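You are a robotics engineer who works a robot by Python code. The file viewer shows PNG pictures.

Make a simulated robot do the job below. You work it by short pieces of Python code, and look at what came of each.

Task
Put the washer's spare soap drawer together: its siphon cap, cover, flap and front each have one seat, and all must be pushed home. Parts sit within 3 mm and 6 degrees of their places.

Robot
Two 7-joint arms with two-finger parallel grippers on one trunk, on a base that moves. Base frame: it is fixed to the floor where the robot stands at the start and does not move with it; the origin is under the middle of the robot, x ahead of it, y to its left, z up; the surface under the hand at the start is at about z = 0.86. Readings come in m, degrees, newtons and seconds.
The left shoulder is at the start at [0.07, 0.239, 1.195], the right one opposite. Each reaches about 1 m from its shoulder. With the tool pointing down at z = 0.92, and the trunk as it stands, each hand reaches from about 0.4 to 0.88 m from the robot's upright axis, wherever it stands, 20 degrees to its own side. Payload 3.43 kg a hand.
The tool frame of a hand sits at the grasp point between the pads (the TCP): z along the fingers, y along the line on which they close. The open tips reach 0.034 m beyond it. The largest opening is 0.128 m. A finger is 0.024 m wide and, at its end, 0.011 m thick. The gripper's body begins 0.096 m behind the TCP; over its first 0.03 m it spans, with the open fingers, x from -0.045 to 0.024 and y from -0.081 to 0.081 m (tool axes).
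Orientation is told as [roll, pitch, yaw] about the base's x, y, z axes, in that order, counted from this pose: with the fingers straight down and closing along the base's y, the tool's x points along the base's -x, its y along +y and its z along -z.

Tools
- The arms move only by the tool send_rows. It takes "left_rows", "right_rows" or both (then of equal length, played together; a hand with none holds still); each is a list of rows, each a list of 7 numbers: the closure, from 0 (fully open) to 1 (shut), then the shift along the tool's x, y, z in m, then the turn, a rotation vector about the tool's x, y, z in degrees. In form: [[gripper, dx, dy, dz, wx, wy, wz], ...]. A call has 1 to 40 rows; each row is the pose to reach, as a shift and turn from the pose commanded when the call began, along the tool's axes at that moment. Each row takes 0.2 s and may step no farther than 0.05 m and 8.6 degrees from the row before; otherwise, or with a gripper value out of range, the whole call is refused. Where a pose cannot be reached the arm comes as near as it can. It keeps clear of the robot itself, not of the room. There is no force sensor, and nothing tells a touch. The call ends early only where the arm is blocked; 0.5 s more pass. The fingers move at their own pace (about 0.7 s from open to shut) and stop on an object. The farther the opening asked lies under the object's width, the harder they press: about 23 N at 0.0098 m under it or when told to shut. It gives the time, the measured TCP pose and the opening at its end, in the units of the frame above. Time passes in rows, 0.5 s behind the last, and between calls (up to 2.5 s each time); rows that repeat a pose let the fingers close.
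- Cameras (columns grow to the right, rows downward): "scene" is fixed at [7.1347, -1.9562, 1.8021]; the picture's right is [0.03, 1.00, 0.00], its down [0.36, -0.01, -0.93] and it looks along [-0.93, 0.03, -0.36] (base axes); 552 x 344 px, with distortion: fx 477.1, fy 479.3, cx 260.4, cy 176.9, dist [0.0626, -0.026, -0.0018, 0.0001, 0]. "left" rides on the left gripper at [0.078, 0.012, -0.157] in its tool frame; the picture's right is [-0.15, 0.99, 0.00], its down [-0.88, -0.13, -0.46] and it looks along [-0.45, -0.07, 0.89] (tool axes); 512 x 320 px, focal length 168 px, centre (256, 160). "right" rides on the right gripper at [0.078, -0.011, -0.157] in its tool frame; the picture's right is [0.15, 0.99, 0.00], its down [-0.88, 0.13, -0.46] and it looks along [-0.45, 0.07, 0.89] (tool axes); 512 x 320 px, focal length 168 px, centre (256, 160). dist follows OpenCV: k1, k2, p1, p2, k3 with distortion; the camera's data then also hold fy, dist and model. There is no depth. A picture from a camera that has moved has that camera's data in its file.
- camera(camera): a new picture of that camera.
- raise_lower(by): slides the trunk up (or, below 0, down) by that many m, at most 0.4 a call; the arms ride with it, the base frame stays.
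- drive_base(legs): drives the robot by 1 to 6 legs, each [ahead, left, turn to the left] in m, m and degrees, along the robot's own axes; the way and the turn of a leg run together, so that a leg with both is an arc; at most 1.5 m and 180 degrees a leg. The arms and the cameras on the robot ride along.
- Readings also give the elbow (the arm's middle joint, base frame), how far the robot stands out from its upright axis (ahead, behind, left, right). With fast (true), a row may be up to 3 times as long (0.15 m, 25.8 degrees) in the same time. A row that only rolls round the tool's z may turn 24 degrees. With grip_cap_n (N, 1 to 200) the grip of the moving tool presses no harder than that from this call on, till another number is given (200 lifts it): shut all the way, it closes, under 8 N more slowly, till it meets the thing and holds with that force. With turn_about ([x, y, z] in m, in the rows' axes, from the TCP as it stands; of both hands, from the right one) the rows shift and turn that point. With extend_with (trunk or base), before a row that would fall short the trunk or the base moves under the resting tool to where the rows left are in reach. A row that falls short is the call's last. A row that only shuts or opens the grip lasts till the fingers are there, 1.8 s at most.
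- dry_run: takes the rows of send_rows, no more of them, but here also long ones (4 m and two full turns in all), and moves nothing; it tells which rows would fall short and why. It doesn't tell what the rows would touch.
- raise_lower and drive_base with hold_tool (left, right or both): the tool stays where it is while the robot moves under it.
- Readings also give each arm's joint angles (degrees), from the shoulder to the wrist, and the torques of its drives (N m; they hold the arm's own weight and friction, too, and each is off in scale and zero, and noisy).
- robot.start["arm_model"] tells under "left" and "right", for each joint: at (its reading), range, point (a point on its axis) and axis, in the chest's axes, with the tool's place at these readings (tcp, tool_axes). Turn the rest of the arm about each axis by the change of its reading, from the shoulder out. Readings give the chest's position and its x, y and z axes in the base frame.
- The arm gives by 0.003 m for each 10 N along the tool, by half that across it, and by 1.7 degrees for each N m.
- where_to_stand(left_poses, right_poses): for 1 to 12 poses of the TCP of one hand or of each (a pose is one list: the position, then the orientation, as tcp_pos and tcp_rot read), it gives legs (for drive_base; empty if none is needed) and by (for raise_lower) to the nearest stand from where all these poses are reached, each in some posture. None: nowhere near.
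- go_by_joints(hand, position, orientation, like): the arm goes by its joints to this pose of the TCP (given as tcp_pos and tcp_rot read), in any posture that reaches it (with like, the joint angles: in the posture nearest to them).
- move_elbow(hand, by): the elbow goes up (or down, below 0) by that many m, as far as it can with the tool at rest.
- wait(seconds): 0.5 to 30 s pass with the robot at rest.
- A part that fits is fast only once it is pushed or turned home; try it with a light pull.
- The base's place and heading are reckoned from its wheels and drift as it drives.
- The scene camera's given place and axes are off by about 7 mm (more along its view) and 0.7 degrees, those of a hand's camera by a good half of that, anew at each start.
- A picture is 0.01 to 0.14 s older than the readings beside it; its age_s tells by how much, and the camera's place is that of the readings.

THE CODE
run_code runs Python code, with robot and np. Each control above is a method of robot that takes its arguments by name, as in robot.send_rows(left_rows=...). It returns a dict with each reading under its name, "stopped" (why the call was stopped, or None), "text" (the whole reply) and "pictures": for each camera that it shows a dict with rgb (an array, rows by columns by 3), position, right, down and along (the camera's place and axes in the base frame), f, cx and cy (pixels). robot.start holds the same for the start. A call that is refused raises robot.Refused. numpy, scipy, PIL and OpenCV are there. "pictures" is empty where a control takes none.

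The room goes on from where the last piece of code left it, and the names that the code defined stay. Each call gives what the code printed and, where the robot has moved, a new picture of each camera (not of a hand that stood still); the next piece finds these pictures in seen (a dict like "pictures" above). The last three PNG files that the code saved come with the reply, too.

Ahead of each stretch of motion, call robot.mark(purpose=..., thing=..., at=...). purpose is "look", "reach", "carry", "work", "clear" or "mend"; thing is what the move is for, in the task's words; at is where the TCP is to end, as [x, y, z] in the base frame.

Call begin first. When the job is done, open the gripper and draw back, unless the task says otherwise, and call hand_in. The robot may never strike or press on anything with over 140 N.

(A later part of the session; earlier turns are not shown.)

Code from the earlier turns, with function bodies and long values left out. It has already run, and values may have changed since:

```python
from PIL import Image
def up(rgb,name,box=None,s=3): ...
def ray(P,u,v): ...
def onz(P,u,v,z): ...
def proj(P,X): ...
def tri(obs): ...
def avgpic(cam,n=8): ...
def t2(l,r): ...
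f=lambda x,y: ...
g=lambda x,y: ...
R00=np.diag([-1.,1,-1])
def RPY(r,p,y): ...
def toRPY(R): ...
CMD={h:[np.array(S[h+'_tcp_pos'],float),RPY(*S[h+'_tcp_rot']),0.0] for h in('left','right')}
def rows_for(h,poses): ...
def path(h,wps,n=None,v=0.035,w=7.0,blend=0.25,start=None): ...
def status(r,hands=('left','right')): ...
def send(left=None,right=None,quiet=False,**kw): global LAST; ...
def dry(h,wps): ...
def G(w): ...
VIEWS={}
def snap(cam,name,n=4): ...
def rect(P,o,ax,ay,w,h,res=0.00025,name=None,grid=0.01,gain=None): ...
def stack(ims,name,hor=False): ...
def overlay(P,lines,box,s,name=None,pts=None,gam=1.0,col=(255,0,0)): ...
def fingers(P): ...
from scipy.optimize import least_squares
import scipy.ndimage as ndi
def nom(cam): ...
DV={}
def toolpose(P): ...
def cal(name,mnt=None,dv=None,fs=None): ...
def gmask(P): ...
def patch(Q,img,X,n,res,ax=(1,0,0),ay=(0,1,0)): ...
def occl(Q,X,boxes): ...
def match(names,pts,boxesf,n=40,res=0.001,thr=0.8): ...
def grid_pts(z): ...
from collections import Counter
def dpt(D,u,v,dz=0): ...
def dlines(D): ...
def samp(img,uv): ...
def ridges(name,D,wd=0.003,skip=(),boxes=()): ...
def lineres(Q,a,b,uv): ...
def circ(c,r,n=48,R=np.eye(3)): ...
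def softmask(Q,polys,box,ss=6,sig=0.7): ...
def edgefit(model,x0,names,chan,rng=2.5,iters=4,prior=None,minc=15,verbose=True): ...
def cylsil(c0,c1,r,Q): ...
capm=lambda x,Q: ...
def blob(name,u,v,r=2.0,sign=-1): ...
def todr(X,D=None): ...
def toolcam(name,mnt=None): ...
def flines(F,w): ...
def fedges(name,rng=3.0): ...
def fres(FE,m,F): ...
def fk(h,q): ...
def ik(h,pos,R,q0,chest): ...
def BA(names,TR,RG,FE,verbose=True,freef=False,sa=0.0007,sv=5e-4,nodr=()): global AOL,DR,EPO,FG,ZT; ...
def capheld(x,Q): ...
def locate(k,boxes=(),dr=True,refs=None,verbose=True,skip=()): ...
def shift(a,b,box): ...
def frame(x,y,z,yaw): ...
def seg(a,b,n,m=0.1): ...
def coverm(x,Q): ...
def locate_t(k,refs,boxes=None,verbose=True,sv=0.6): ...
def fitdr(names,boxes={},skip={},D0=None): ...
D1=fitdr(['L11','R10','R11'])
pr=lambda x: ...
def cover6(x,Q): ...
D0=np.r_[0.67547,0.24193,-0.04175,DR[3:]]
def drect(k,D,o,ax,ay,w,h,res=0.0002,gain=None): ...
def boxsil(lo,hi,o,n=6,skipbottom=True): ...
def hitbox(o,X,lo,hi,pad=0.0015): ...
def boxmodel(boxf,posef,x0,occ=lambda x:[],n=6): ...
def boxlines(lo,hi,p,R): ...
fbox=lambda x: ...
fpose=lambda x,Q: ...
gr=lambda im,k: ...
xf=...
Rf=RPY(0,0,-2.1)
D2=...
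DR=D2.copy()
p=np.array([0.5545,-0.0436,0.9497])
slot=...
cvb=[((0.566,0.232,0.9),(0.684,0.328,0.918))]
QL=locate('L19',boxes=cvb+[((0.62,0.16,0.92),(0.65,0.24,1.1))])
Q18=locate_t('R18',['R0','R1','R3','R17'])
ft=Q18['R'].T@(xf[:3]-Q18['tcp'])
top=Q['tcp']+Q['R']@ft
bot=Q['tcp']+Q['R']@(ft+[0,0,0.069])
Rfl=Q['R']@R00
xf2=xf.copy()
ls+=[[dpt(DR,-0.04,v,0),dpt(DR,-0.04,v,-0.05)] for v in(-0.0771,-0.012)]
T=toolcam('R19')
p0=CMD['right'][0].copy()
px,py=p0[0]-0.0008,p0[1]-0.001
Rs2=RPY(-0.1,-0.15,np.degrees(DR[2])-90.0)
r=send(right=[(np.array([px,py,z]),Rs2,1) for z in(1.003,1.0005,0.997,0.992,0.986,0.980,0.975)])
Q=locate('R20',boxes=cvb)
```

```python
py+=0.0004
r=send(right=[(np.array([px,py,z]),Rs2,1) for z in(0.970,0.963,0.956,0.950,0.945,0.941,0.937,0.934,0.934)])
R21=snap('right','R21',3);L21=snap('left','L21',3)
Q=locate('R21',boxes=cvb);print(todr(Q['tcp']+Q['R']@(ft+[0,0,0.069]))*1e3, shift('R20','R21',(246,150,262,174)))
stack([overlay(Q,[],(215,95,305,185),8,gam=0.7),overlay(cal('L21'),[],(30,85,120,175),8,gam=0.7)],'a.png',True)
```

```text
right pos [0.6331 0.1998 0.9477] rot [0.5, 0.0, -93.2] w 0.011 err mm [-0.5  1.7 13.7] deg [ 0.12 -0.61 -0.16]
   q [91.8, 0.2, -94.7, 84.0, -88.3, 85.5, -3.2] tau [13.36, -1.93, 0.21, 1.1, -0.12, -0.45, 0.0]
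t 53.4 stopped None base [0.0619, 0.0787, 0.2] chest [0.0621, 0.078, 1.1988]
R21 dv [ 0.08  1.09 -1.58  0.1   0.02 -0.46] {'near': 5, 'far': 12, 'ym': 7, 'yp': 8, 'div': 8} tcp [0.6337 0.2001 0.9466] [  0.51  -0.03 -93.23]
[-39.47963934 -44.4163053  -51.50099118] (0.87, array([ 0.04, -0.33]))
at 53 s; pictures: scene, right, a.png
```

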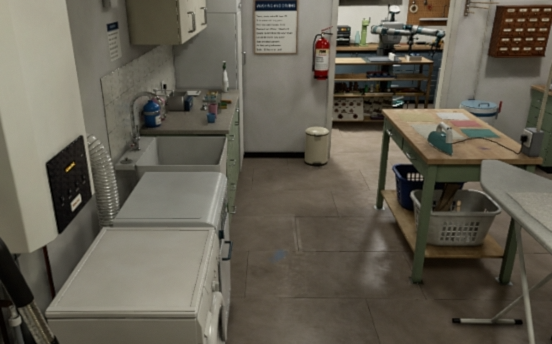

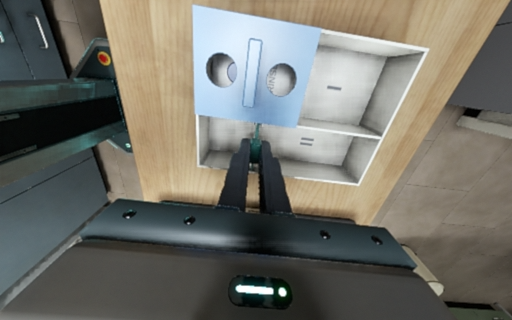

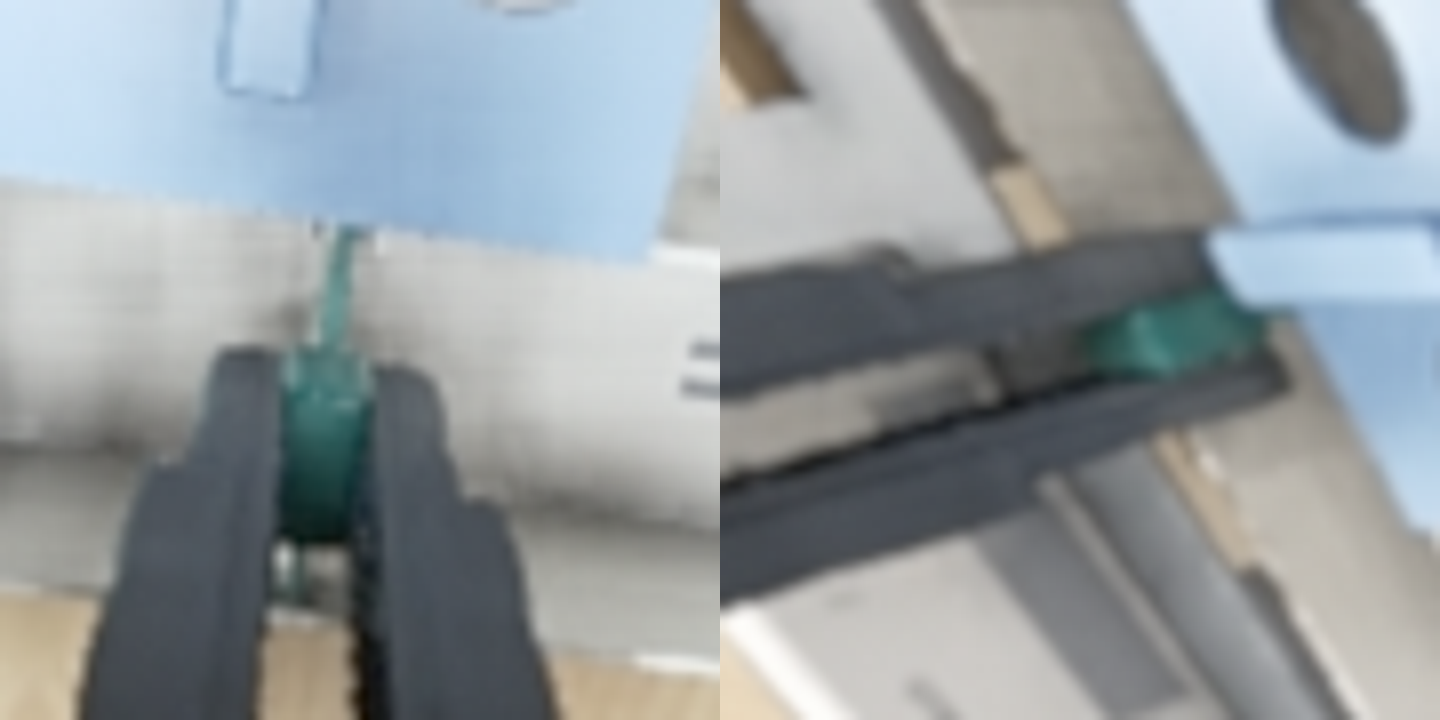

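```python
r=send(right=[(np.array([px,py,z]),Rs2,1) for z in(0.941,0.947,0.9512)])
R22=snap('right','R22',3);L22=snap('left','L22',3)
print(toolpose(R22)[0],toolpose(R21)[0])
for nm,box in[('near -y corner',(42,66,66,88)),('far corner',(168,195,192,213)),('hole',(92,72,120,106)),('wood',(190,20,235,100))]:
    print('L',nm,shift('L20','L22',box))
for nm,box in[('far +y corner',(415,38,438,62)),('near -y corner',(190,152,212,175)),('hole',(202,48,242,92)),('flap',(246,150,262,174)),('wood',(120,10,180,120))]:
    print('R',nm,shift('R21','R22',box))
stack([overlay(cal('L20'),[],(30,50,200,215),4),overlay(cal('L22'),[],(30,50,200,215),4)],'a.png',True)
```

```text
right pos [0.6322 0.1993 0.9495] rot [0.1, -0.4, -93.1] w 0.011 err mm [-1.4  1.2 -1.7] deg [-0.26 -0.19 -0.06]
   q [92.2, 0.3, -94.5, 84.5, -87.8, 86.0, -2.8] tau [28.65, -1.34, 10.57, 0.29, 0.18, 0.26, 0.03]
t 54.4 stopped None base [0.0619, 0.0788, 0.2] chest [0.0658, 0.0804, 1.1981]
[0.63282943 0.200196   0.94950696] [0.63366808 0.19898322 0.94818751]
L near -y corner (0.98, array([-0.53, -0.45]))
L far corner (0.99, array([-0.03, -0.11]))
L hole (1.0, array([-0.56, -0.33]))
L wood (0.99, array([-0.14,  0.05]))
R far +y corner (0.99, array([-1.21,  0.77]))
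R near -y corner (0.97, array([ 0.81, -0.95]))
R hole (0.99, array([1.14, 0.56]))
R flap (0.96, array([ 0.02, -0.04]))
R wood (0.96, array([ 2.57, -0.59]))
at 54 s; pictures: scene, a.png
```

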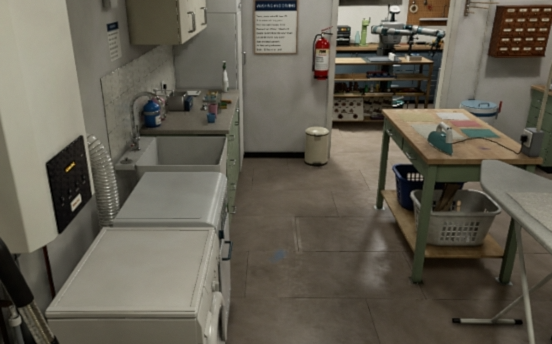

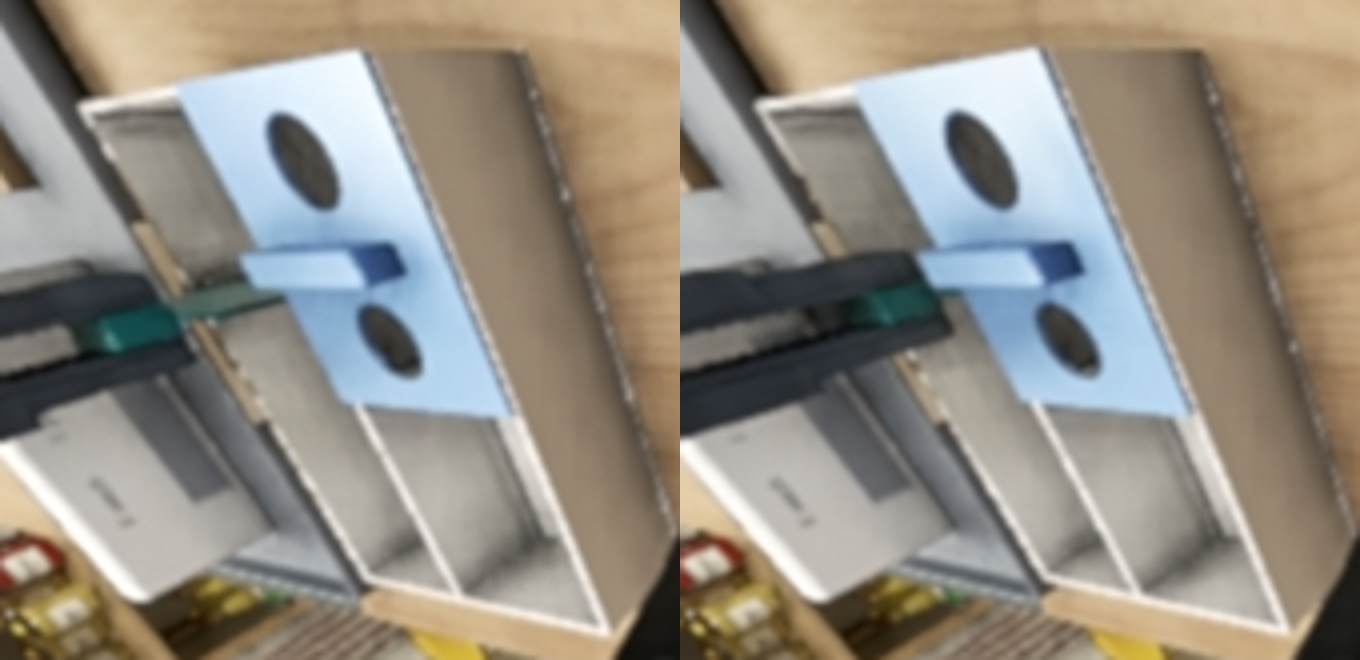

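```python
r=send(right=[(np.array([px,py,z]),Rs2,1) for z in(0.9535,)])
R23=snap('right','R23',3);L23=snap('left','L23',3)
print(toolpose(R23)[0],toolpose(R22)[0])
for nm,box in[('near -y corner',(42,66,66,88)),('far corner',(168,195,192,213)),('hole',(92,72,120,106)),('wood',(190,20,235,100))]:
    print('L',nm,shift('L22','L23',box))
for nm,box in[('far +y corner',(415,38,438,62)),('near -y corner',(190,152,212,175)),('hole',(202,48,242,92)),('flap',(246,150,262,174)),('wood',(120,10,180,120))]:
    print('R',nm,shift('R22','R23',box))
```

```text
right pos [0.6326 0.1997 0.9534] rot [0.3, -0.1, -93.1] w 0.011 err mm [-1.   1.6 -0.1] deg [ 0.03 -0.4  -0.06]
   q [92.4, 0.4, -94.2, 84.6, -87.6, 86.1, -2.8] tau [27.15, -1.13, 9.99, 0.16, 0.17, 0.23, -0.02]
t 55.1 stopped None base [0.0619, 0.0788, 0.2] chest [0.0655, 0.0802, 1.1984]
[0.63299992 0.20007077 0.95381743] [0.63282943 0.200196   0.94950696]
L near -y corner (0.98, array([ 0.47, -0.19]))
L far corner (0.99, array([ 0.03, -0.19]))
L hole (1.0, array([ 0.87, -0.01]))
L wood (0.99, array([0.12, 0.15]))
Traceback (most recent call last):
  File "code46", line 8, in <module>
    print('R',nm,shift('R22','R23',box))
                 ~~~~~^^^^^^^^^^^^^^^^^
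  File "code27", line 9, in shift
    cc,W=cv2.findTransformECC(T,hp(B),W,cv2.MOTION_TRANSLATION,(3,60,1e-5),None,3)
         ~~~~~~~~~~~~~~~~~~~~^^^^^^^^^^^^^^^^^^^^^^^^^^^^^^^^^^^^^^^^^^^^^^^^^^^^^
cv2.error: OpenCV(4.12.0) /io/opencv/modules/video/src/ecc.cpp:589: error: (-7:Iterations do not converge) The algorithm stopped before its convergence. The correlation is going to be minimized. Images may be uncorrelated or non-overlapped in function 'findTransformECC'
at 55 s; pictures: scene, right
```

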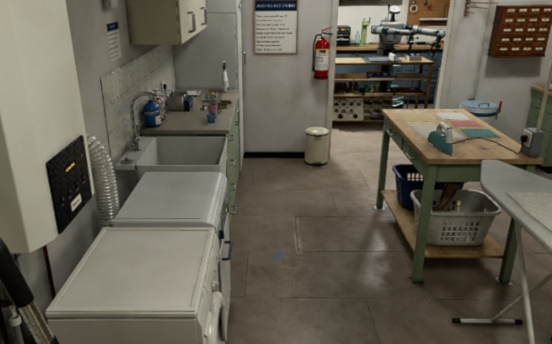

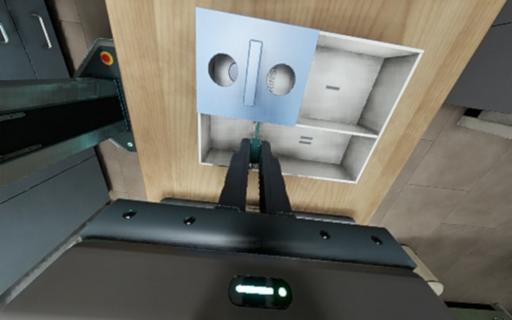

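```python
def relpose(a,b,boxes):
    """camera-fixed similarity of the drawer between two views, as depth change"""
    out=[]
    for box in boxes:
        try: out.append((np.array([(box[0]+box[2])/2,(box[1]+box[3])/2]),shift(a,b,box)[1]))
        except Exception as e: pass
    return out
def locfree(k,boxes,D=None):
    D=DR if D is None else D
    P=VIEWS[k];toolpose(P);DV.setdefault(k,np.zeros(6));keep=DV[k].copy()
    for it in range(3):
        rg=ridges(k,D,boxes=boxes);Ls=dlines(D);cnt=Counter(a[1] for a in rg)
        def res(x):
            Q=cal(k,dv=x*1e-3)
            return np.r_[[lineres(Q,*Ls[ln],uv)/sg for _,ln,uv,sg in rg],x/np.array([10]*3+[20]*3)]
        so=least_squares(res,DV[k]*1e3,loss='soft_l1');DV[k]=so.x*1e-3
    Q=cal(k);DV[k]=keep
    return Q
for k in('R19','R20','R21','R22','R23'):
    Q=locfree(k,cvb);print(k,'flap bottom',(todr(Q['tcp']+Q['R']@(ft+[0,0,0.069]))*1e3).round(2),toRPY(Q['R']).round(2),'reading z',round(toolpose(VIEWS[k])[0][2],4))
ims=[]
for k in('R21','R22','R23'):
    ims.append(overlay(cal(k),[],(232,112,282,182),10,gam=0.7))
stack(ims,'a.png',True)
ims=[]
D_=np.r_[DR]
for k in('L19','R2','R4'):
    Q=dict(cal(k))
    if k=='L19':
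        Qh=cal('R19');top=Qh['tcp']+Qh['R']@ft;ax=Qh['R'][:,0]
        u,v=proj(Q,top-[0,0,0.06]).astype(int);ims.append(overlay(Q,[],(u-22,v-15,u+22,v+15),12,gam=0.6))
    else:
        ax=np.array([np.cos(xf[3]),np.sin(xf[3]),0]);Q['rgbf']=255*(Q['rgbf']/255)**0.6
        ims.append(rect(Q,xf[:3]-ax*0.04+[0,0.0015*(1 if k=='R4' else -1),0.005],ax,(0,0,-1),0.08,0.085,res=0.00016,grid=0.005))
stack(ims,'b.png',True)
```

```text
R19 flap bottom [-39.1  -43.27   6.79] [  0.12   0.33 -93.31] reading z 1.0045
R20 flap bottom [-39.56 -45.26 -23.22] [  0.15  -0.1  -93.33] reading z 0.9752
R21 flap bottom [-39.52 -44.1  -52.  ] [  0.76  -0.05 -93.42] reading z 0.9482
R22 flap bottom [-40.12 -44.07 -49.01] [  0.3   -0.24 -93.31] reading z 0.9495
R23 flap bottom [-39.82 -44.34 -44.8 ] [  0.21  -0.19 -93.15] reading z 0.9538
at 55 s; pictures: a.png, b.png
```

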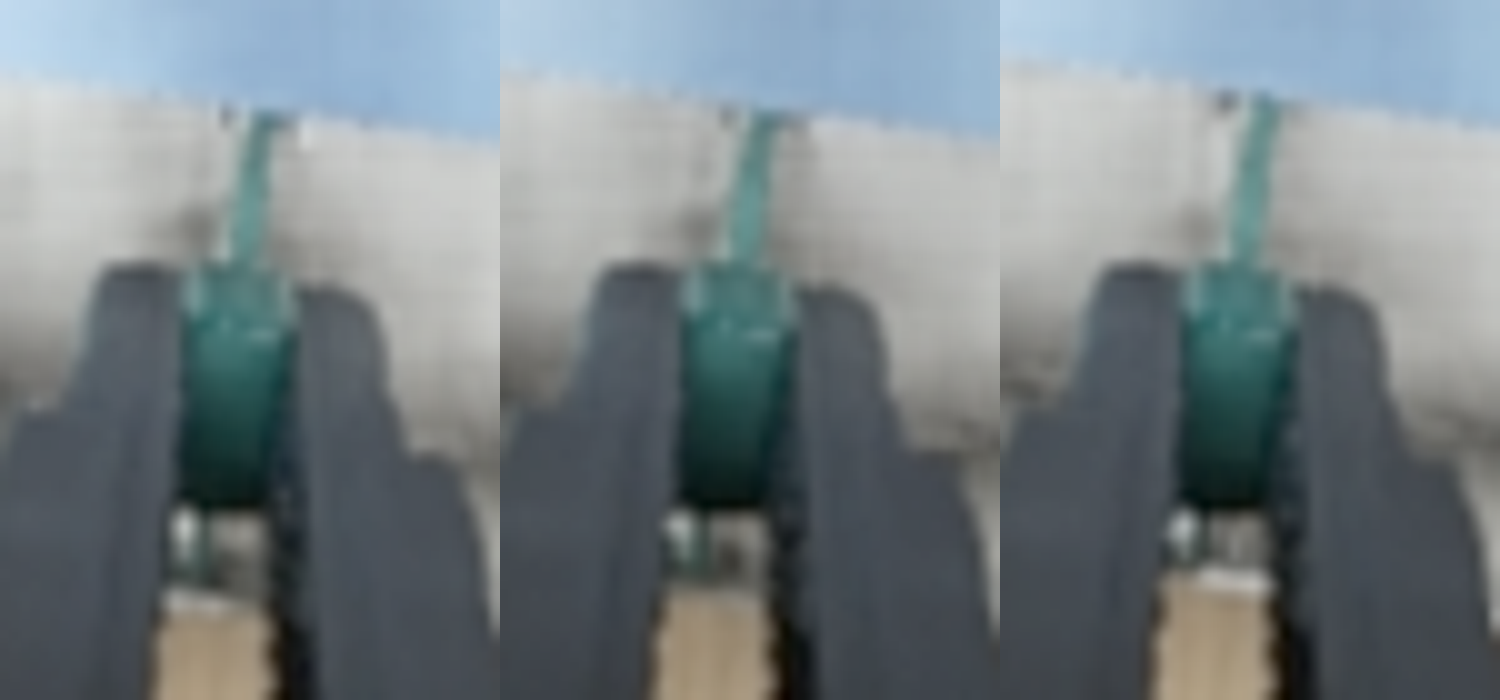

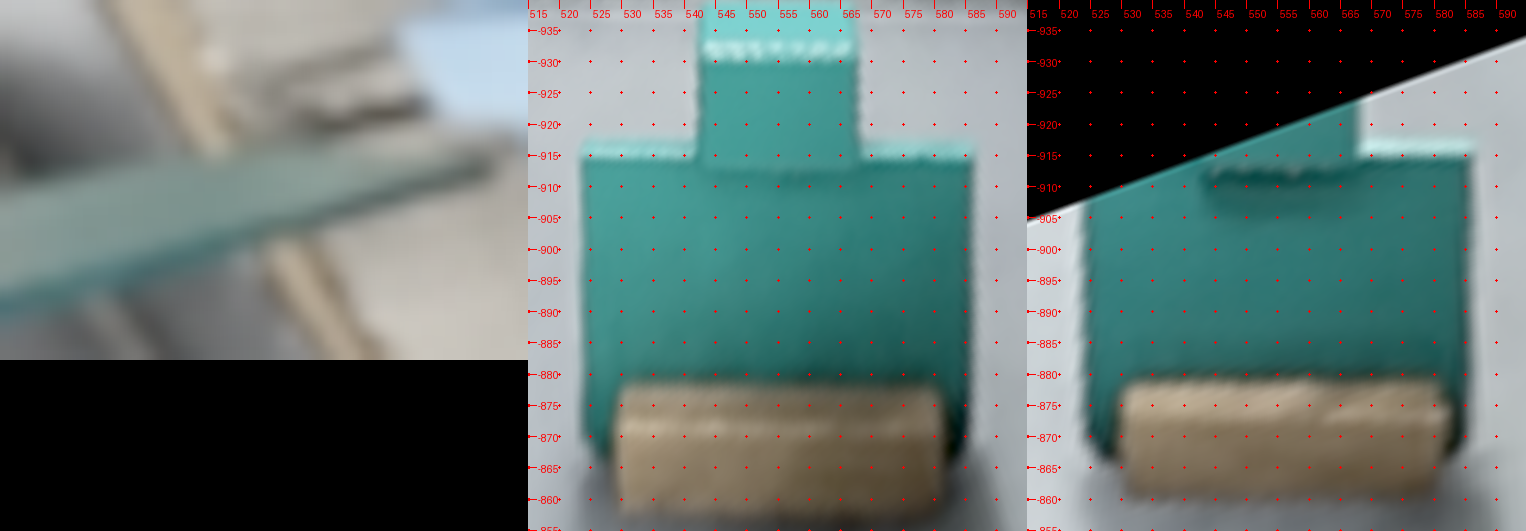

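```python
robot.mark(purpose='mend',thing='flap',at=[slot[0],slot[1],0.947])
r=send(right=[(np.array([px,py,z]),Rs2,1) for z in(0.9505,0.9478)])
R24=snap('right','R24',3)
r=send(right=[(np.array([px,py,z]),Rs2,1) for z in(0.943,0.938,0.934,0.931,0.931)])
R25=snap('right','R25',3);L25=snap('left','L25',3)
for k in('R24','R25'):
    Q=locfree(k,cvb);print(k,'flap bottom',(todr(Q['tcp']+Q['R']@(ft+[0,0,0.069]))*1e3).round(2),toRPY(Q['R']).round(2),'reading z',round(toolpose(VIEWS[k])[0][2],4))
print(shift('R23','R25',(246,150,262,174)))
```

```text
right pos [0.6318 0.1992 0.9479] rot [0.3, -0.2, -93.1] w 0.011 err mm [-1.8  1.1  0.1] deg [-0.07 -0.4  -0.06]
   q [92.0, 0.5, -94.5, 84.8, -88.0, 85.8, -2.7] tau [26.62, -0.51, 9.65, 0.95, 0.03, 0.21, 0.06]
t 55.9 stopped None base [0.0619, 0.0788, 0.2] chest [0.0657, 0.0802, 1.1984]
right pos [0.6337 0.1997 0.9448] rot [0.2, 0.1, -93.2] w 0.0112 err mm [ 0.1  1.6 13.8] deg [ 0.23 -0.31 -0.16]
   q [91.4, 0.4, -94.7, 84.1, -88.4, 85.4, -3.2] tau [12.49, -2.13, -0.63, 0.51, -0.1, -0.48, -0.02]
t 57.3 stopped None base [0.0619, 0.0788, 0.2] chest [0.063, 0.0787, 1.1988]
R24 flap bottom [-40.26 -45.18 -51.09] [  0.6   -0.2  -93.17] reading z 0.9485
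R25 flap bottom [-39.82 -44.7  -54.43] [  0.32   0.07 -93.1 ] reading z 0.9448
(0.86, array([-0.03,  1.32]))
at 57 s; pictures: scene, right
```

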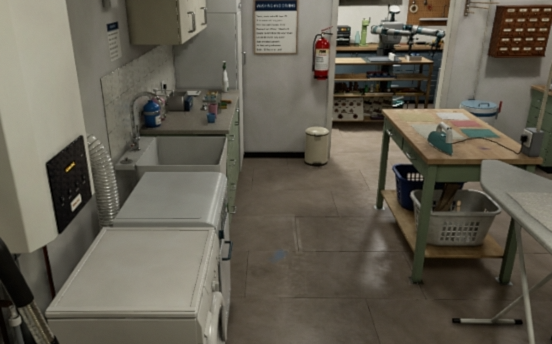

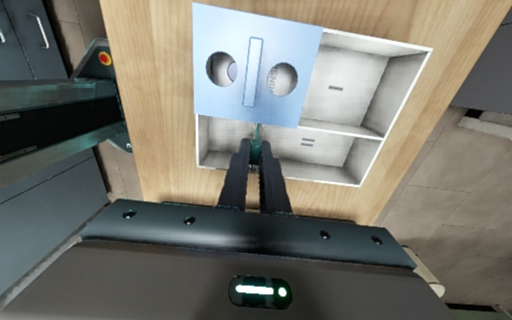

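```python
robot.mark(purpose='work',thing='flap',at=[slot[0],slot[1],0.95])
r=send(right=[(np.array([px,py,z]),Rs2,1) for z in(0.938,0.9445)])
R26=snap('right','R26',3);L26=snap('left','L26',3)
r=send(right=[(np.array([px,py,z]),Rs2,1) for z in(0.9445,0.9445,0.9445,0.9465,0.9485,0.9505)],grip_cap_n=1)
R27=snap('right','R27',3);L27=snap('left','L27',3)
for k in('R26','R27'):
    Q=locfree(k,cvb);print(k,'hand',(todr(Q['tcp']+Q['R']@(ft+[0,0,0.069]))*1e3).round(2),toRPY(Q['R']).round(2),'reading z',round(toolpose(VIEWS[k])[0][2],4))
print('flap in hand',shift('R26','R27',(246,150,262,174)),shift('R23','R27',(246,150,262,174)))
stack([overlay(cal(k),[],(60,105,110,145),10,gam=0.7) for k in('L25','L26','L27')],'a.png',True)
stack([overlay(cal(k),[],(232,112,282,182),10,gam=0.7) for k in('R25','R26','R27')],'b.png',True)
```

```text
right pos [0.6332 0.1985 0.9444] rot [-0.1, -0.1, -93.1] w 0.011 err mm [-0.4  0.4 -0.1] deg [ 0.05 -0.   -0.07]
   q [91.6, 0.6, -94.5, 84.4, -88.1, 85.5, -3.3] tau [26.83, -0.14, 8.47, 0.35, -0.25, 0.34, 0.07]
t 58.0 stopped None base [0.0619, 0.0788, 0.2] chest [0.0672, 0.0792, 1.1979]
right pos [0.6332 0.1998 0.9511] rot [-0.2, -0.2, -93.1] w 0.0117 err mm [-0.4  1.7  0.6] deg [-0.04  0.1  -0.07]
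   q [92.0, 0.5, -94.2, 84.4, -87.6, 86.0, -3.2] tau [27.45, -0.46, 10.01, 0.76, 0.21, 0.31, 0.05]
t 59.5 stopped None base [0.0619, 0.0788, 0.2] chest [0.0673, 0.079, 1.1984]
R26 hand [-39.29 -44.75 -54.24] [ -0.05   0.04 -93.06] reading z 0.9443
R27 hand [-40.09 -44.73 -47.97] [ -0.27  -0.01 -93.08] reading z 0.9512
flap in hand (0.88, array([-0.06,  0.14])) (0.88, array([-0.12,  1.48]))
at 59 s; pictures: scene, right, a.png, b.png
```

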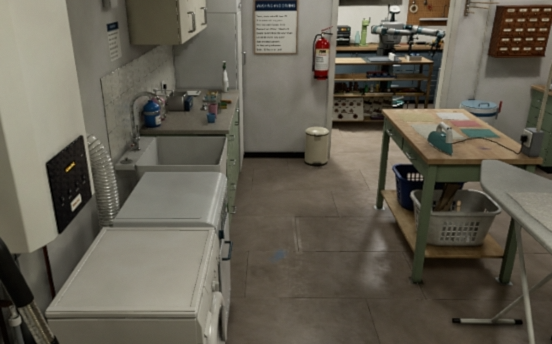

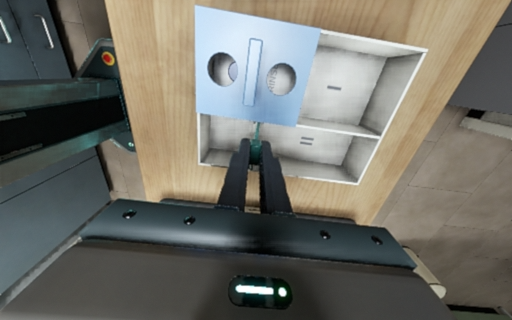

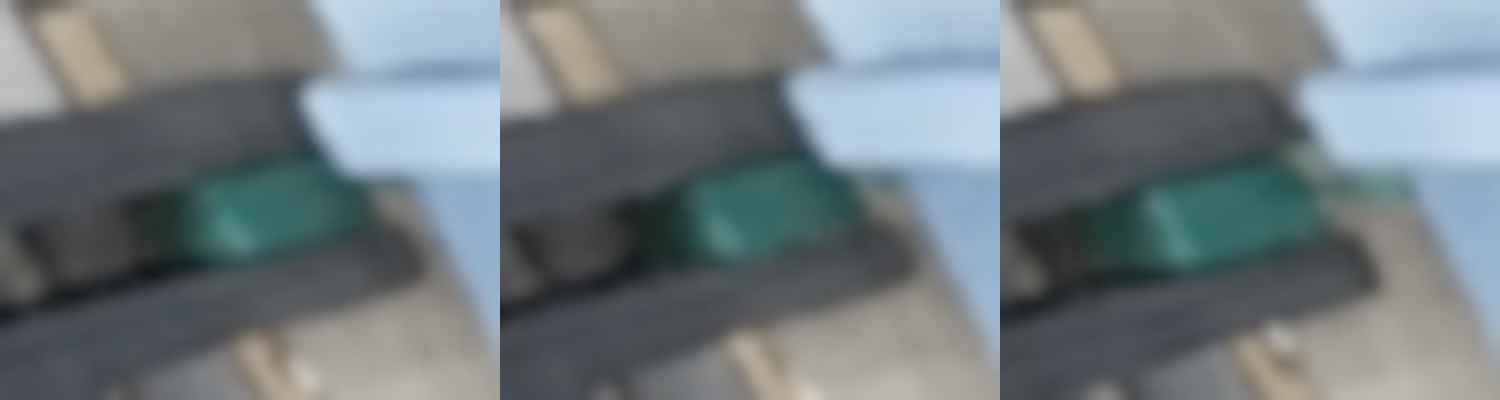

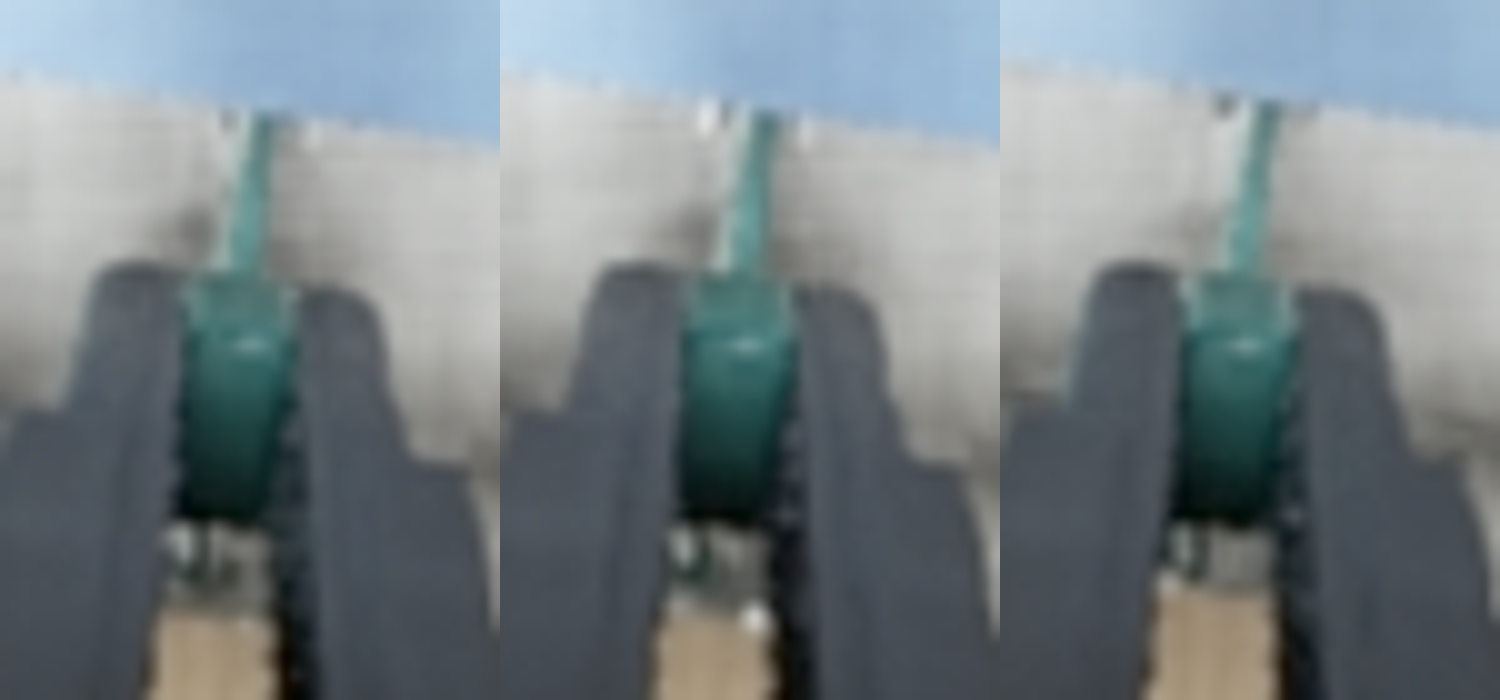

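```python
def floorview(k,D,z):
    return drect(k,D,(-0.065,-0.085,z),(0,1,0),(1,0,0),0.08,0.11,res=0.0003,gain=(40,255))
def ncc_depth(pairs,c,hw):
    out=[]
    for z in np.arange(-0.057,-0.045,0.0005):
        ps=[]
        for k,D in pairs:
            Q=cal(k);g=np.log(Q['rgbf'].mean(2)).astype(np.float32)
            X=dpt(D,c[0],c[1],z);cs,sn=np.cos(D[2]),np.sin(D[2])
            p=patch(Q,g,X,hw,0.0005,(cs,sn,0),(-sn,cs,0))[0];p=ndi.gaussian_filter(p,1.5)-ndi.gaussian_filter(p,8);p-=p.mean();ps.append(p/np.linalg.norm(p))
        out.append((z,np.linalg.norm(np.mean(ps,0))))
    out=np.array(out);return out[out[:,1].argmax()]
print('II label',ncc_depth([('R4',D0),('R19',D2),('R20',D2),('R5',D0),('R10',D1)],(0.038,-0.0446),44))
print('I label',ncc_depth([('L1',D0),('R19',D2),('R20',D2),('R13',D1)],(0.055,0.034),44))
ims=[]
for k,D in[('L1',D0),('R5',D0),('R6',D0),('R10',D1)]:
    Q=cal(k);u,v=proj(Q,dpt(D,-0.04,-0.075,-0.03)).astype(int)
    c=Q['rgbf'][v-20:v+20,u-20:u+20];lo,hi=np.percentile(c,[1,99])
    ims.append(Image.fromarray(np.clip((c-lo)*255/(hi-lo),0,255).astype(np.uint8)).resize((360,360),Image.BICUBIC))
stack(ims,'a.png',True)
ims=[]
for k,D in[('L1',D0),('R0',D0),('R3',D0),('R17',D2)]:
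    Q=cal(k);u,v=proj(Q,dpt(D,-0.04,-0.014,-0.025)).astype(int)
    c=Q['rgbf'][v-20:v+20,u-20:u+20];lo,hi=np.percentile(c,[1,99])
    ims.append(Image.fromarray(np.clip((c-lo)*255/(hi-lo),0,255).astype(np.uint8)).resize((360,360),Image.BICUBIC))
stack(ims,'b.png',True)
ims=[]
ax=np.array([np.cos(xf[3]),np.sin(xf[3]),0])
for k in('R1','R2','R11','R12','R4','L17'):
    Q=dict(cal(k));Q['rgbf']=255*(Q['rgbf']/255)**0.6
    ims.append(rect(Q,xf[:3]-ax*0.04+[0,0.0015*(1 if k in('R4','L17') else -1),0.005],ax,(0,0,-1),0.08,0.085,res=0.00016,grid=None))
stack(ims[:3],'t1.png',True);stack(ims[3:],'t2.png',True);stack([Image.open('t1.png'),Image.open('t2.png')],'c.png')
import os;os.remove('t1.png');os.remove('t2.png')
Image.open('a.png').save('a.png');Image.open('b.png').save('b.png')
```

```text
code50:9: RuntimeWarning: divide by zero encountered in log
  Q=cal(k);g=np.log(Q['rgbf'].mean(2)).astype(np.float32)
II label [-0.05        0.95330417]
I label [-0.0515      0.99090731]
at 59 s; pictures: c.png, a.png, b.png
```

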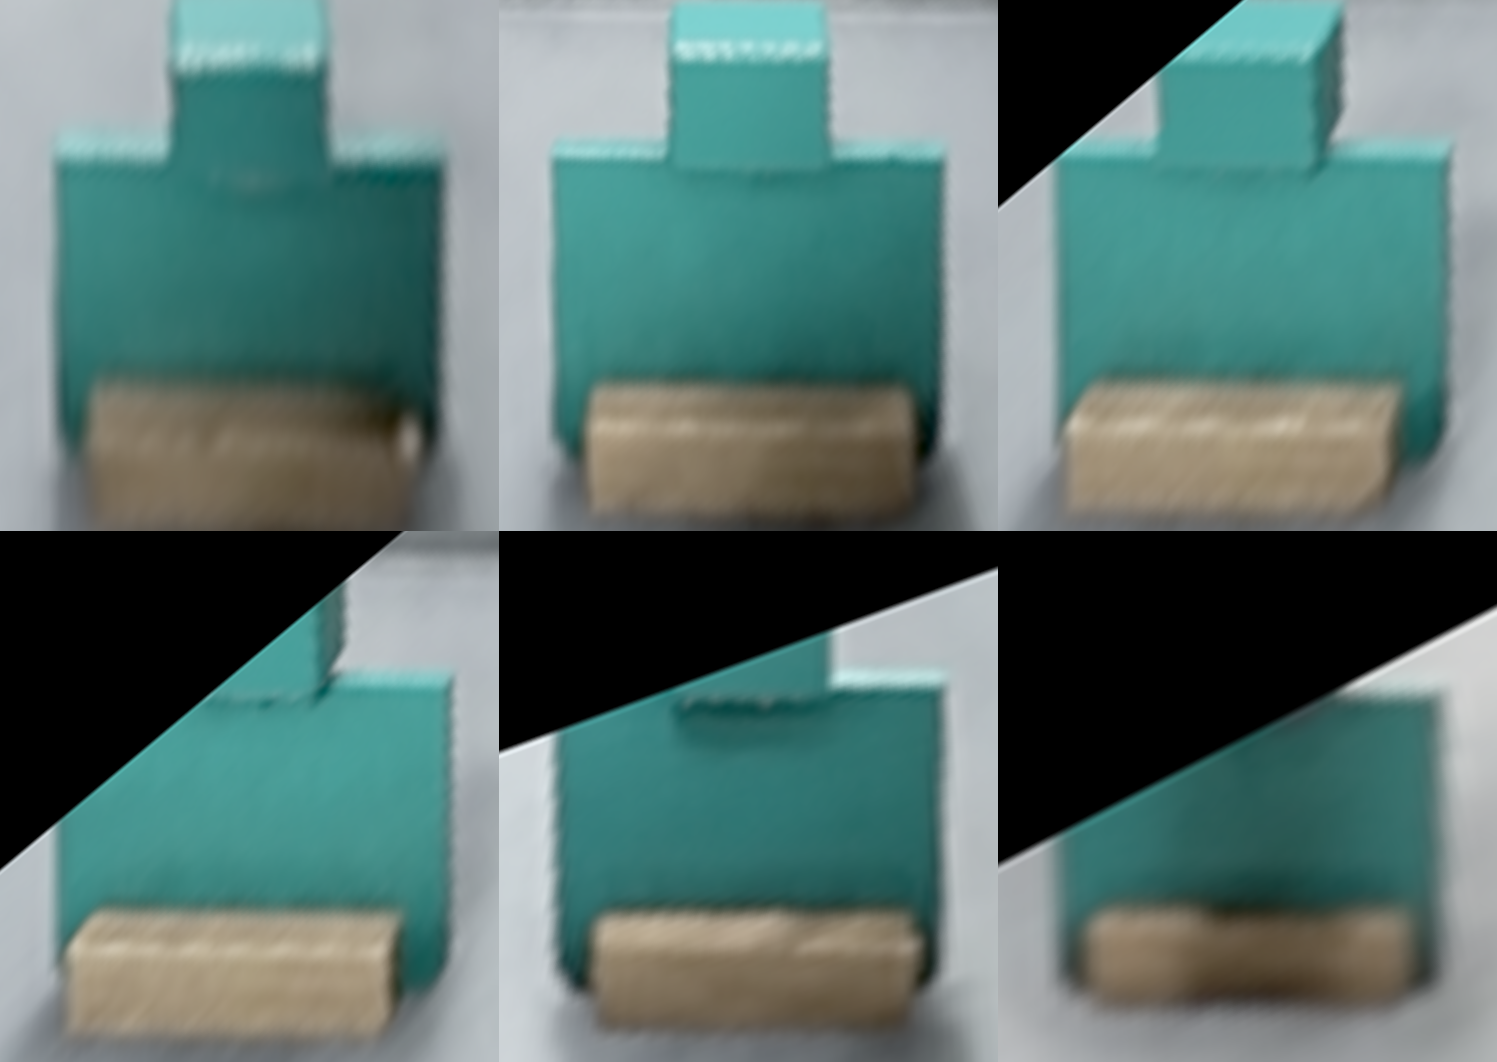

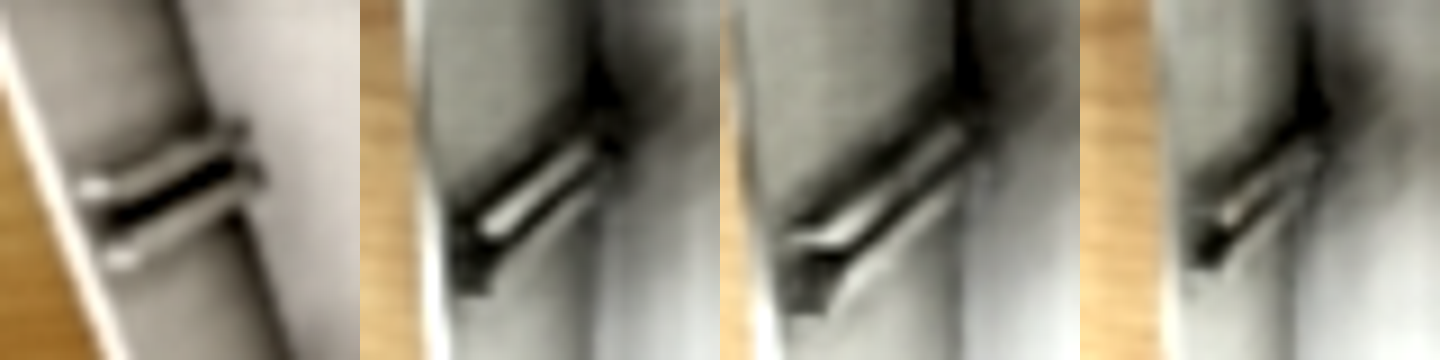

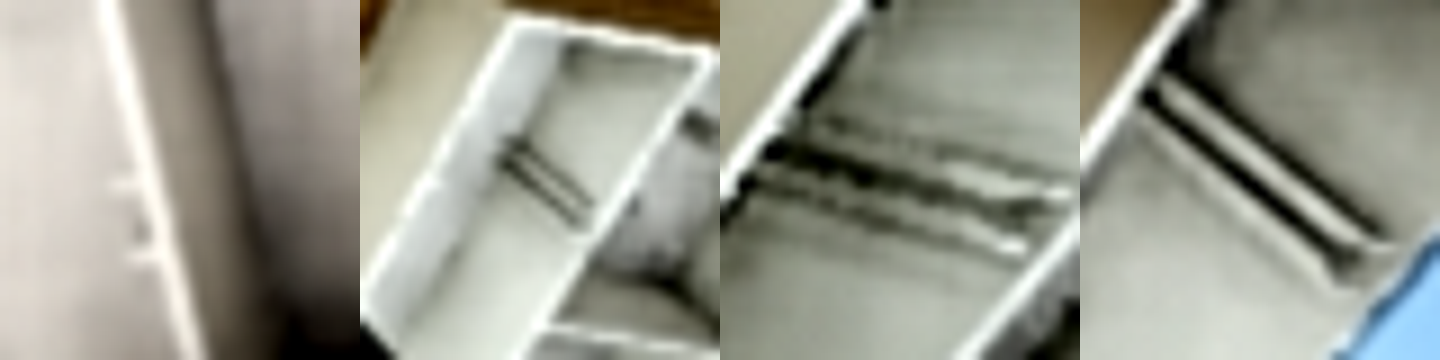

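```python
robot.mark(purpose='mend',thing='flap',at=[slot[0],slot[1],0.966])
P_=lambda z,w,dx=0,dy=0:(np.array([px+dx,py+dy,z]),Rs2,G(w))
r=send(right=[P_(0.947,0),P_(0.9445,0),P_(0.9445,0.02),P_(0.9445,0.02),P_(0.958,0.02),P_(0.971,0.02),P_(0.973,0.008),P_(0.973,0)],grip_cap_n=200,quiet=True)
print(r['right_grip_width'])
r=send(right=[P_(z,0) for z in(0.968,0.964,0.959,0.953,0.947,0.942,0.942,0.942)])
R28=snap('right','R28',3);L28=snap('left','L28',3)
Q=locfree('R28',cvb);print('fingertips',(todr(Q['tcp']+Q['R']@[0,0,0.034])*1e3).round(2))
stack([overlay(cal('L28'),[],(40,100,110,150),10,gam=0.7),overlay(cal('R28'),[],(232,112,282,162),10,gam=0.7)],'a.png',True)
```

```text
0.0113
right pos [0.6328 0.1999 0.9557] rot [0.2, -0.1, -93.1] w 0.0114 err mm [-0.8  1.8 13.7] deg [ 0.03 -0.3  -0.06]
   q [92.2, 0.3, -94.0, 84.0, -87.8, 86.2, -3.3] tau [12.56, -2.72, -0.61, 1.12, -0.01, -0.5, 0.05]
t 64.0 stopped None base [0.0619, 0.0787, 0.2] chest [0.0638, 0.0779, 1.1987]
fingertips [-39.53 -44.53   5.82]
at 64 s; pictures: scene, right, a.png
```

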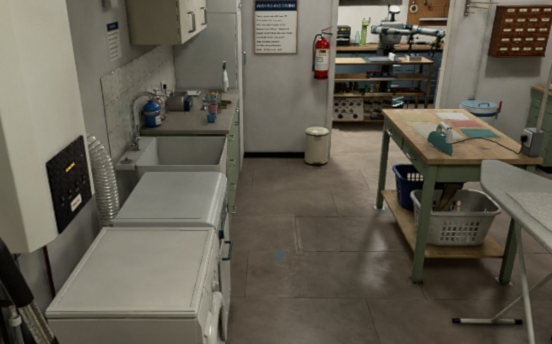

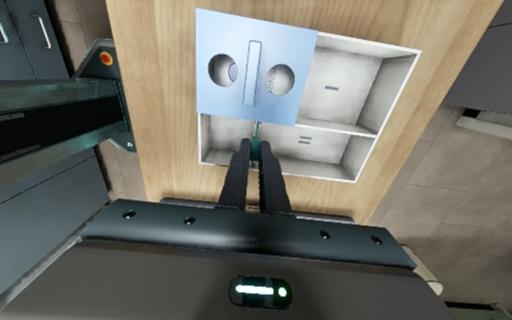

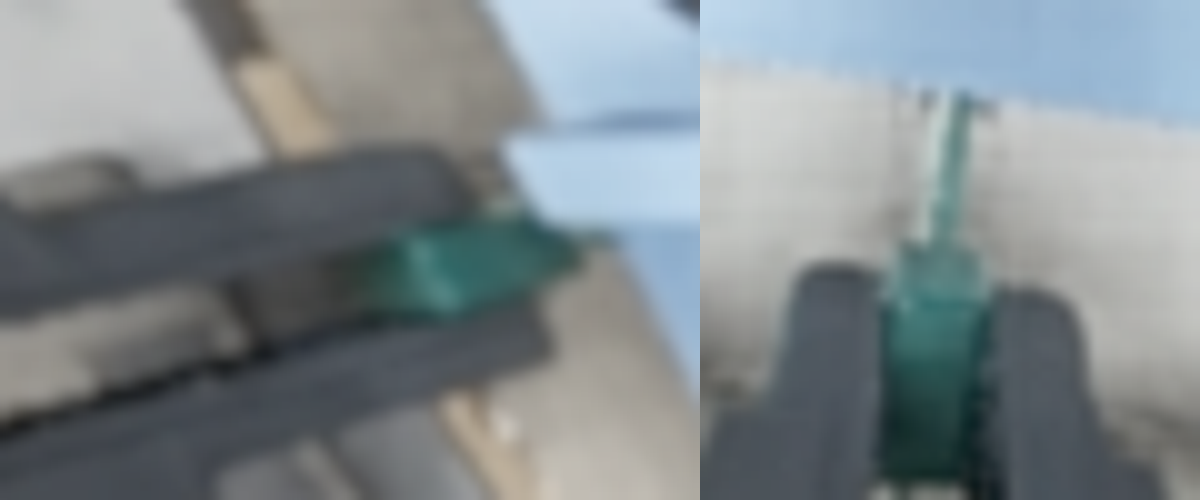

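```python
r=send(right=[P_(0.949,0),P_(0.9552,0),P_(0.9552,0),P_(0.9552,0.022),P_(0.9552,0.022),P_(0.9552,0.022),P_(0.966,0.022),P_(0.974,0.022)])
R29=snap('right','R29',3);L29=snap('left','L29',3)
stack([overlay(cal('L29'),[],(40,100,110,150),10,gam=0.7),overlay(cal('R29'),[],(222,102,292,172),10,gam=0.7)],'a.png',True)
```

```text
right pos [0.6331 0.1981 0.9739] rot [0.0, -0.1, -93.1] w 0.022 err mm [-0.5 -0.  -0.1] deg [ 0.04 -0.1  -0.06]
   q [93.8, 0.6, -92.9, 84.6, -86.3, 87.5, -3.1] tau [27.34, -0.42, 9.9, 0.58, 0.19, 0.31, 0.04]
t 66.3 stopped None base [0.0619, 0.0788, 0.2] chest [0.0655, 0.08, 1.198]
at 66 s; pictures: scene, right, a.png
```

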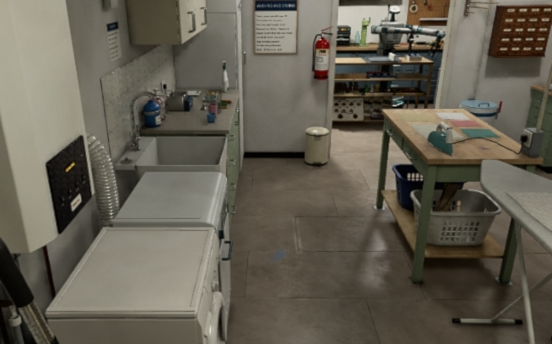

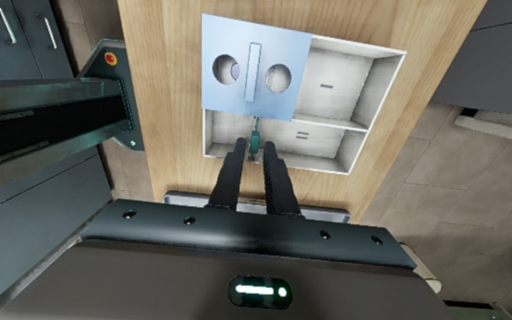

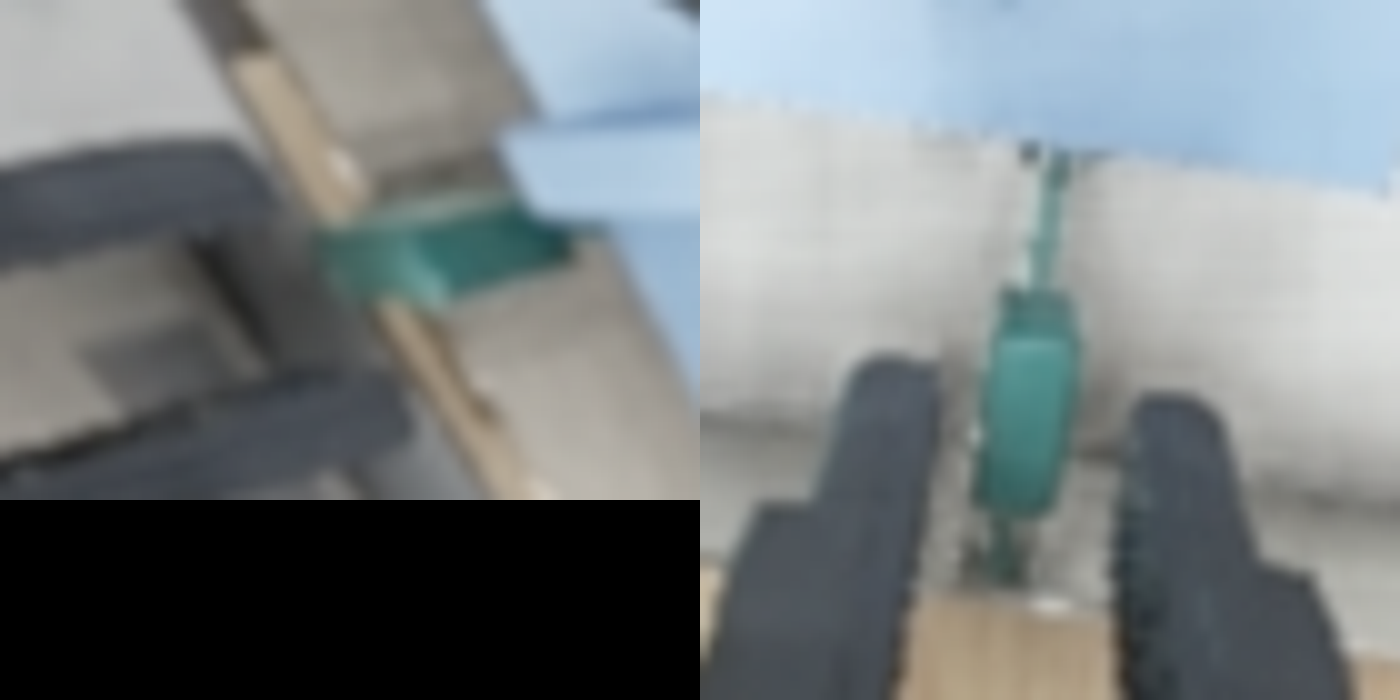

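```python
r=send(right=[P_(0.974,0,dy=0.0004)],quiet=True);print(r['right_grip_width'])
if r['right_grip_width']<0.003:
    r=send(right=[P_(z,0,dy=0.0004) for z in(0.969,0.965,0.960,0.954,0.948,0.942,0.942,0.942)])
    R30=snap('right','R30',3);L30=snap('left','L30',3)
    Q=locfree('R30',cvb);print('fingertips',(todr(Q['tcp']+Q['R']@[0,0,0.034])*1e3).round(2))
    stack([overlay(cal('L30'),[],(40,100,110,150),10,gam=0.7),overlay(cal('R30'),[],(232,112,282,162),10,gam=0.7)],'a.png',True)
```

```text
0.0
right pos [0.6321 0.1986 0.9671] rot [0.5, 0.0, -93.1] w 0.0 err mm [-1.5  0.1 25.1] deg [ 0.12 -0.61 -0.06]
   q [92.9, 0.2, -93.4, 83.7, -87.2, 87.0, -3.6] tau [0.51, -5.05, -8.65, 1.24, 0.07, -1.6, 0.03]
t 68.5 stopped None base [0.0619, 0.0787, 0.2] chest [0.0612, 0.0778, 1.1998]
fingertips [-40.34 -45.55  17.69]
at 69 s; pictures: scene, right, a.png
```

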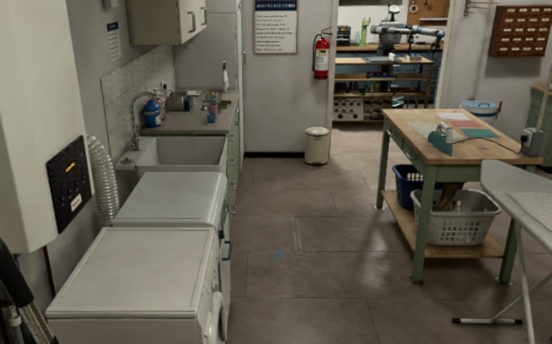

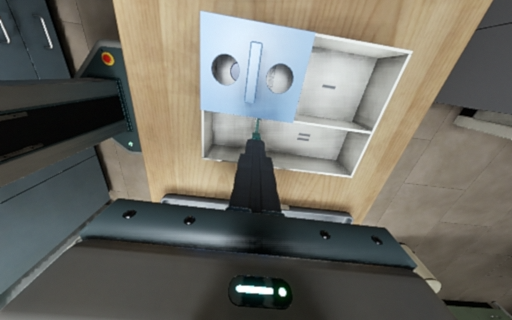

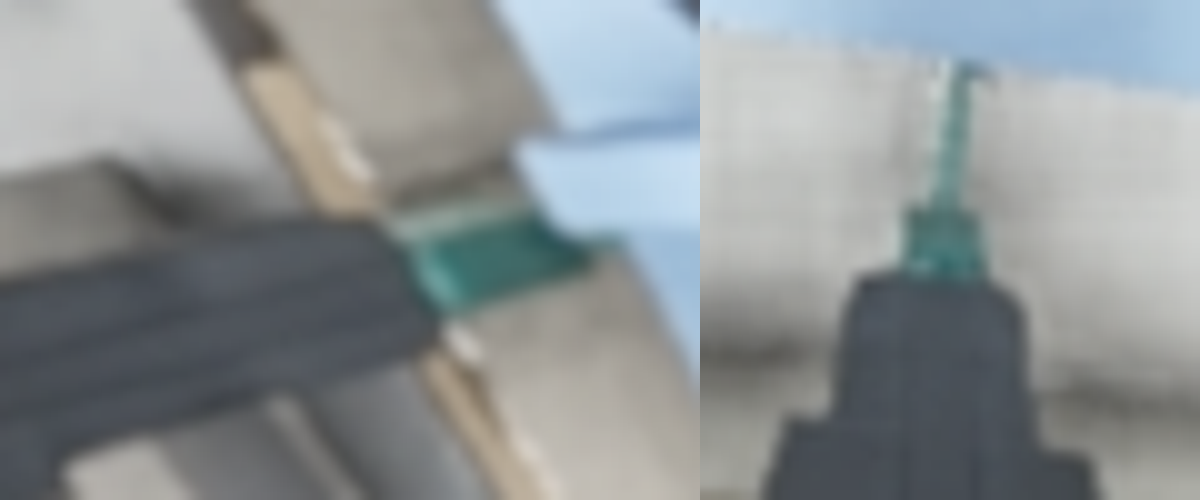

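```python
robot.mark(purpose='work',thing='flap',at=[slot[0],slot[1],0.956])
r=send(right=[P_(0.955,0),P_(0.967,0),P_(0.971,0),P_(0.971,0),P_(0.971,0.022),P_(0.971,0.022),P_(0.960,0.022),P_(0.952,0.02)],quiet=True);print(r['right_grip_width'])
r=send(right=[P_(0.952,0)],grip_cap_n=1)
R31=snap('right','R31',3);L31=snap('left','L31',3)
r=send(right=[P_(0.9545,0),P_(0.957,0)])
R32=snap('right','R32',3);L32=snap('left','L32',3)
stack([overlay(cal(k),[],(55,105,110,145),12,gam=0.7) for k in('L31','L32')],'a.png',True)
stack([overlay(cal(k),[],(232,112,282,182),10,gam=0.7) for k in('R31','R32')],'b.png',True)
print('flap in hand',shift('R31','R32',(246,150,262,174)))
```

```text
0.0201
right pos [0.6339 0.2006 0.9522] rot [0.0, -0.1, -93.1] w 0.012 err mm [0.3 2.5 0.2] deg [ 0.04 -0.1  -0.06]
   q [92.1, 0.5, -93.9, 84.5, -87.9, 86.2, -3.0] tau [27.43, -1.57, 9.5, 0.89, 0.04, 0.13, 0.06]
t 72.0 stopped None base [0.0619, 0.0788, 0.2] chest [0.0673, 0.0794, 1.1982]
right pos [0.6326 0.1992 0.9575] rot [-0.1, -0.2, -93.1] w 0.0118 err mm [-1.   1.1  0.5] deg [-0.05  0.   -0.07]
   q [92.4, 0.4, -93.7, 84.4, -87.5, 86.6, -3.1] tau [27.5, -0.5, 10.14, 0.89, 0.17, 0.16, 0.01]
t 72.9 stopped None base [0.0619, 0.0788, 0.2] chest [0.0672, 0.0795, 1.1982]
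flap in hand (0.94, array([-0.02, -0.16]))
at 73 s; pictures: scene, right, a.png, b.png
```

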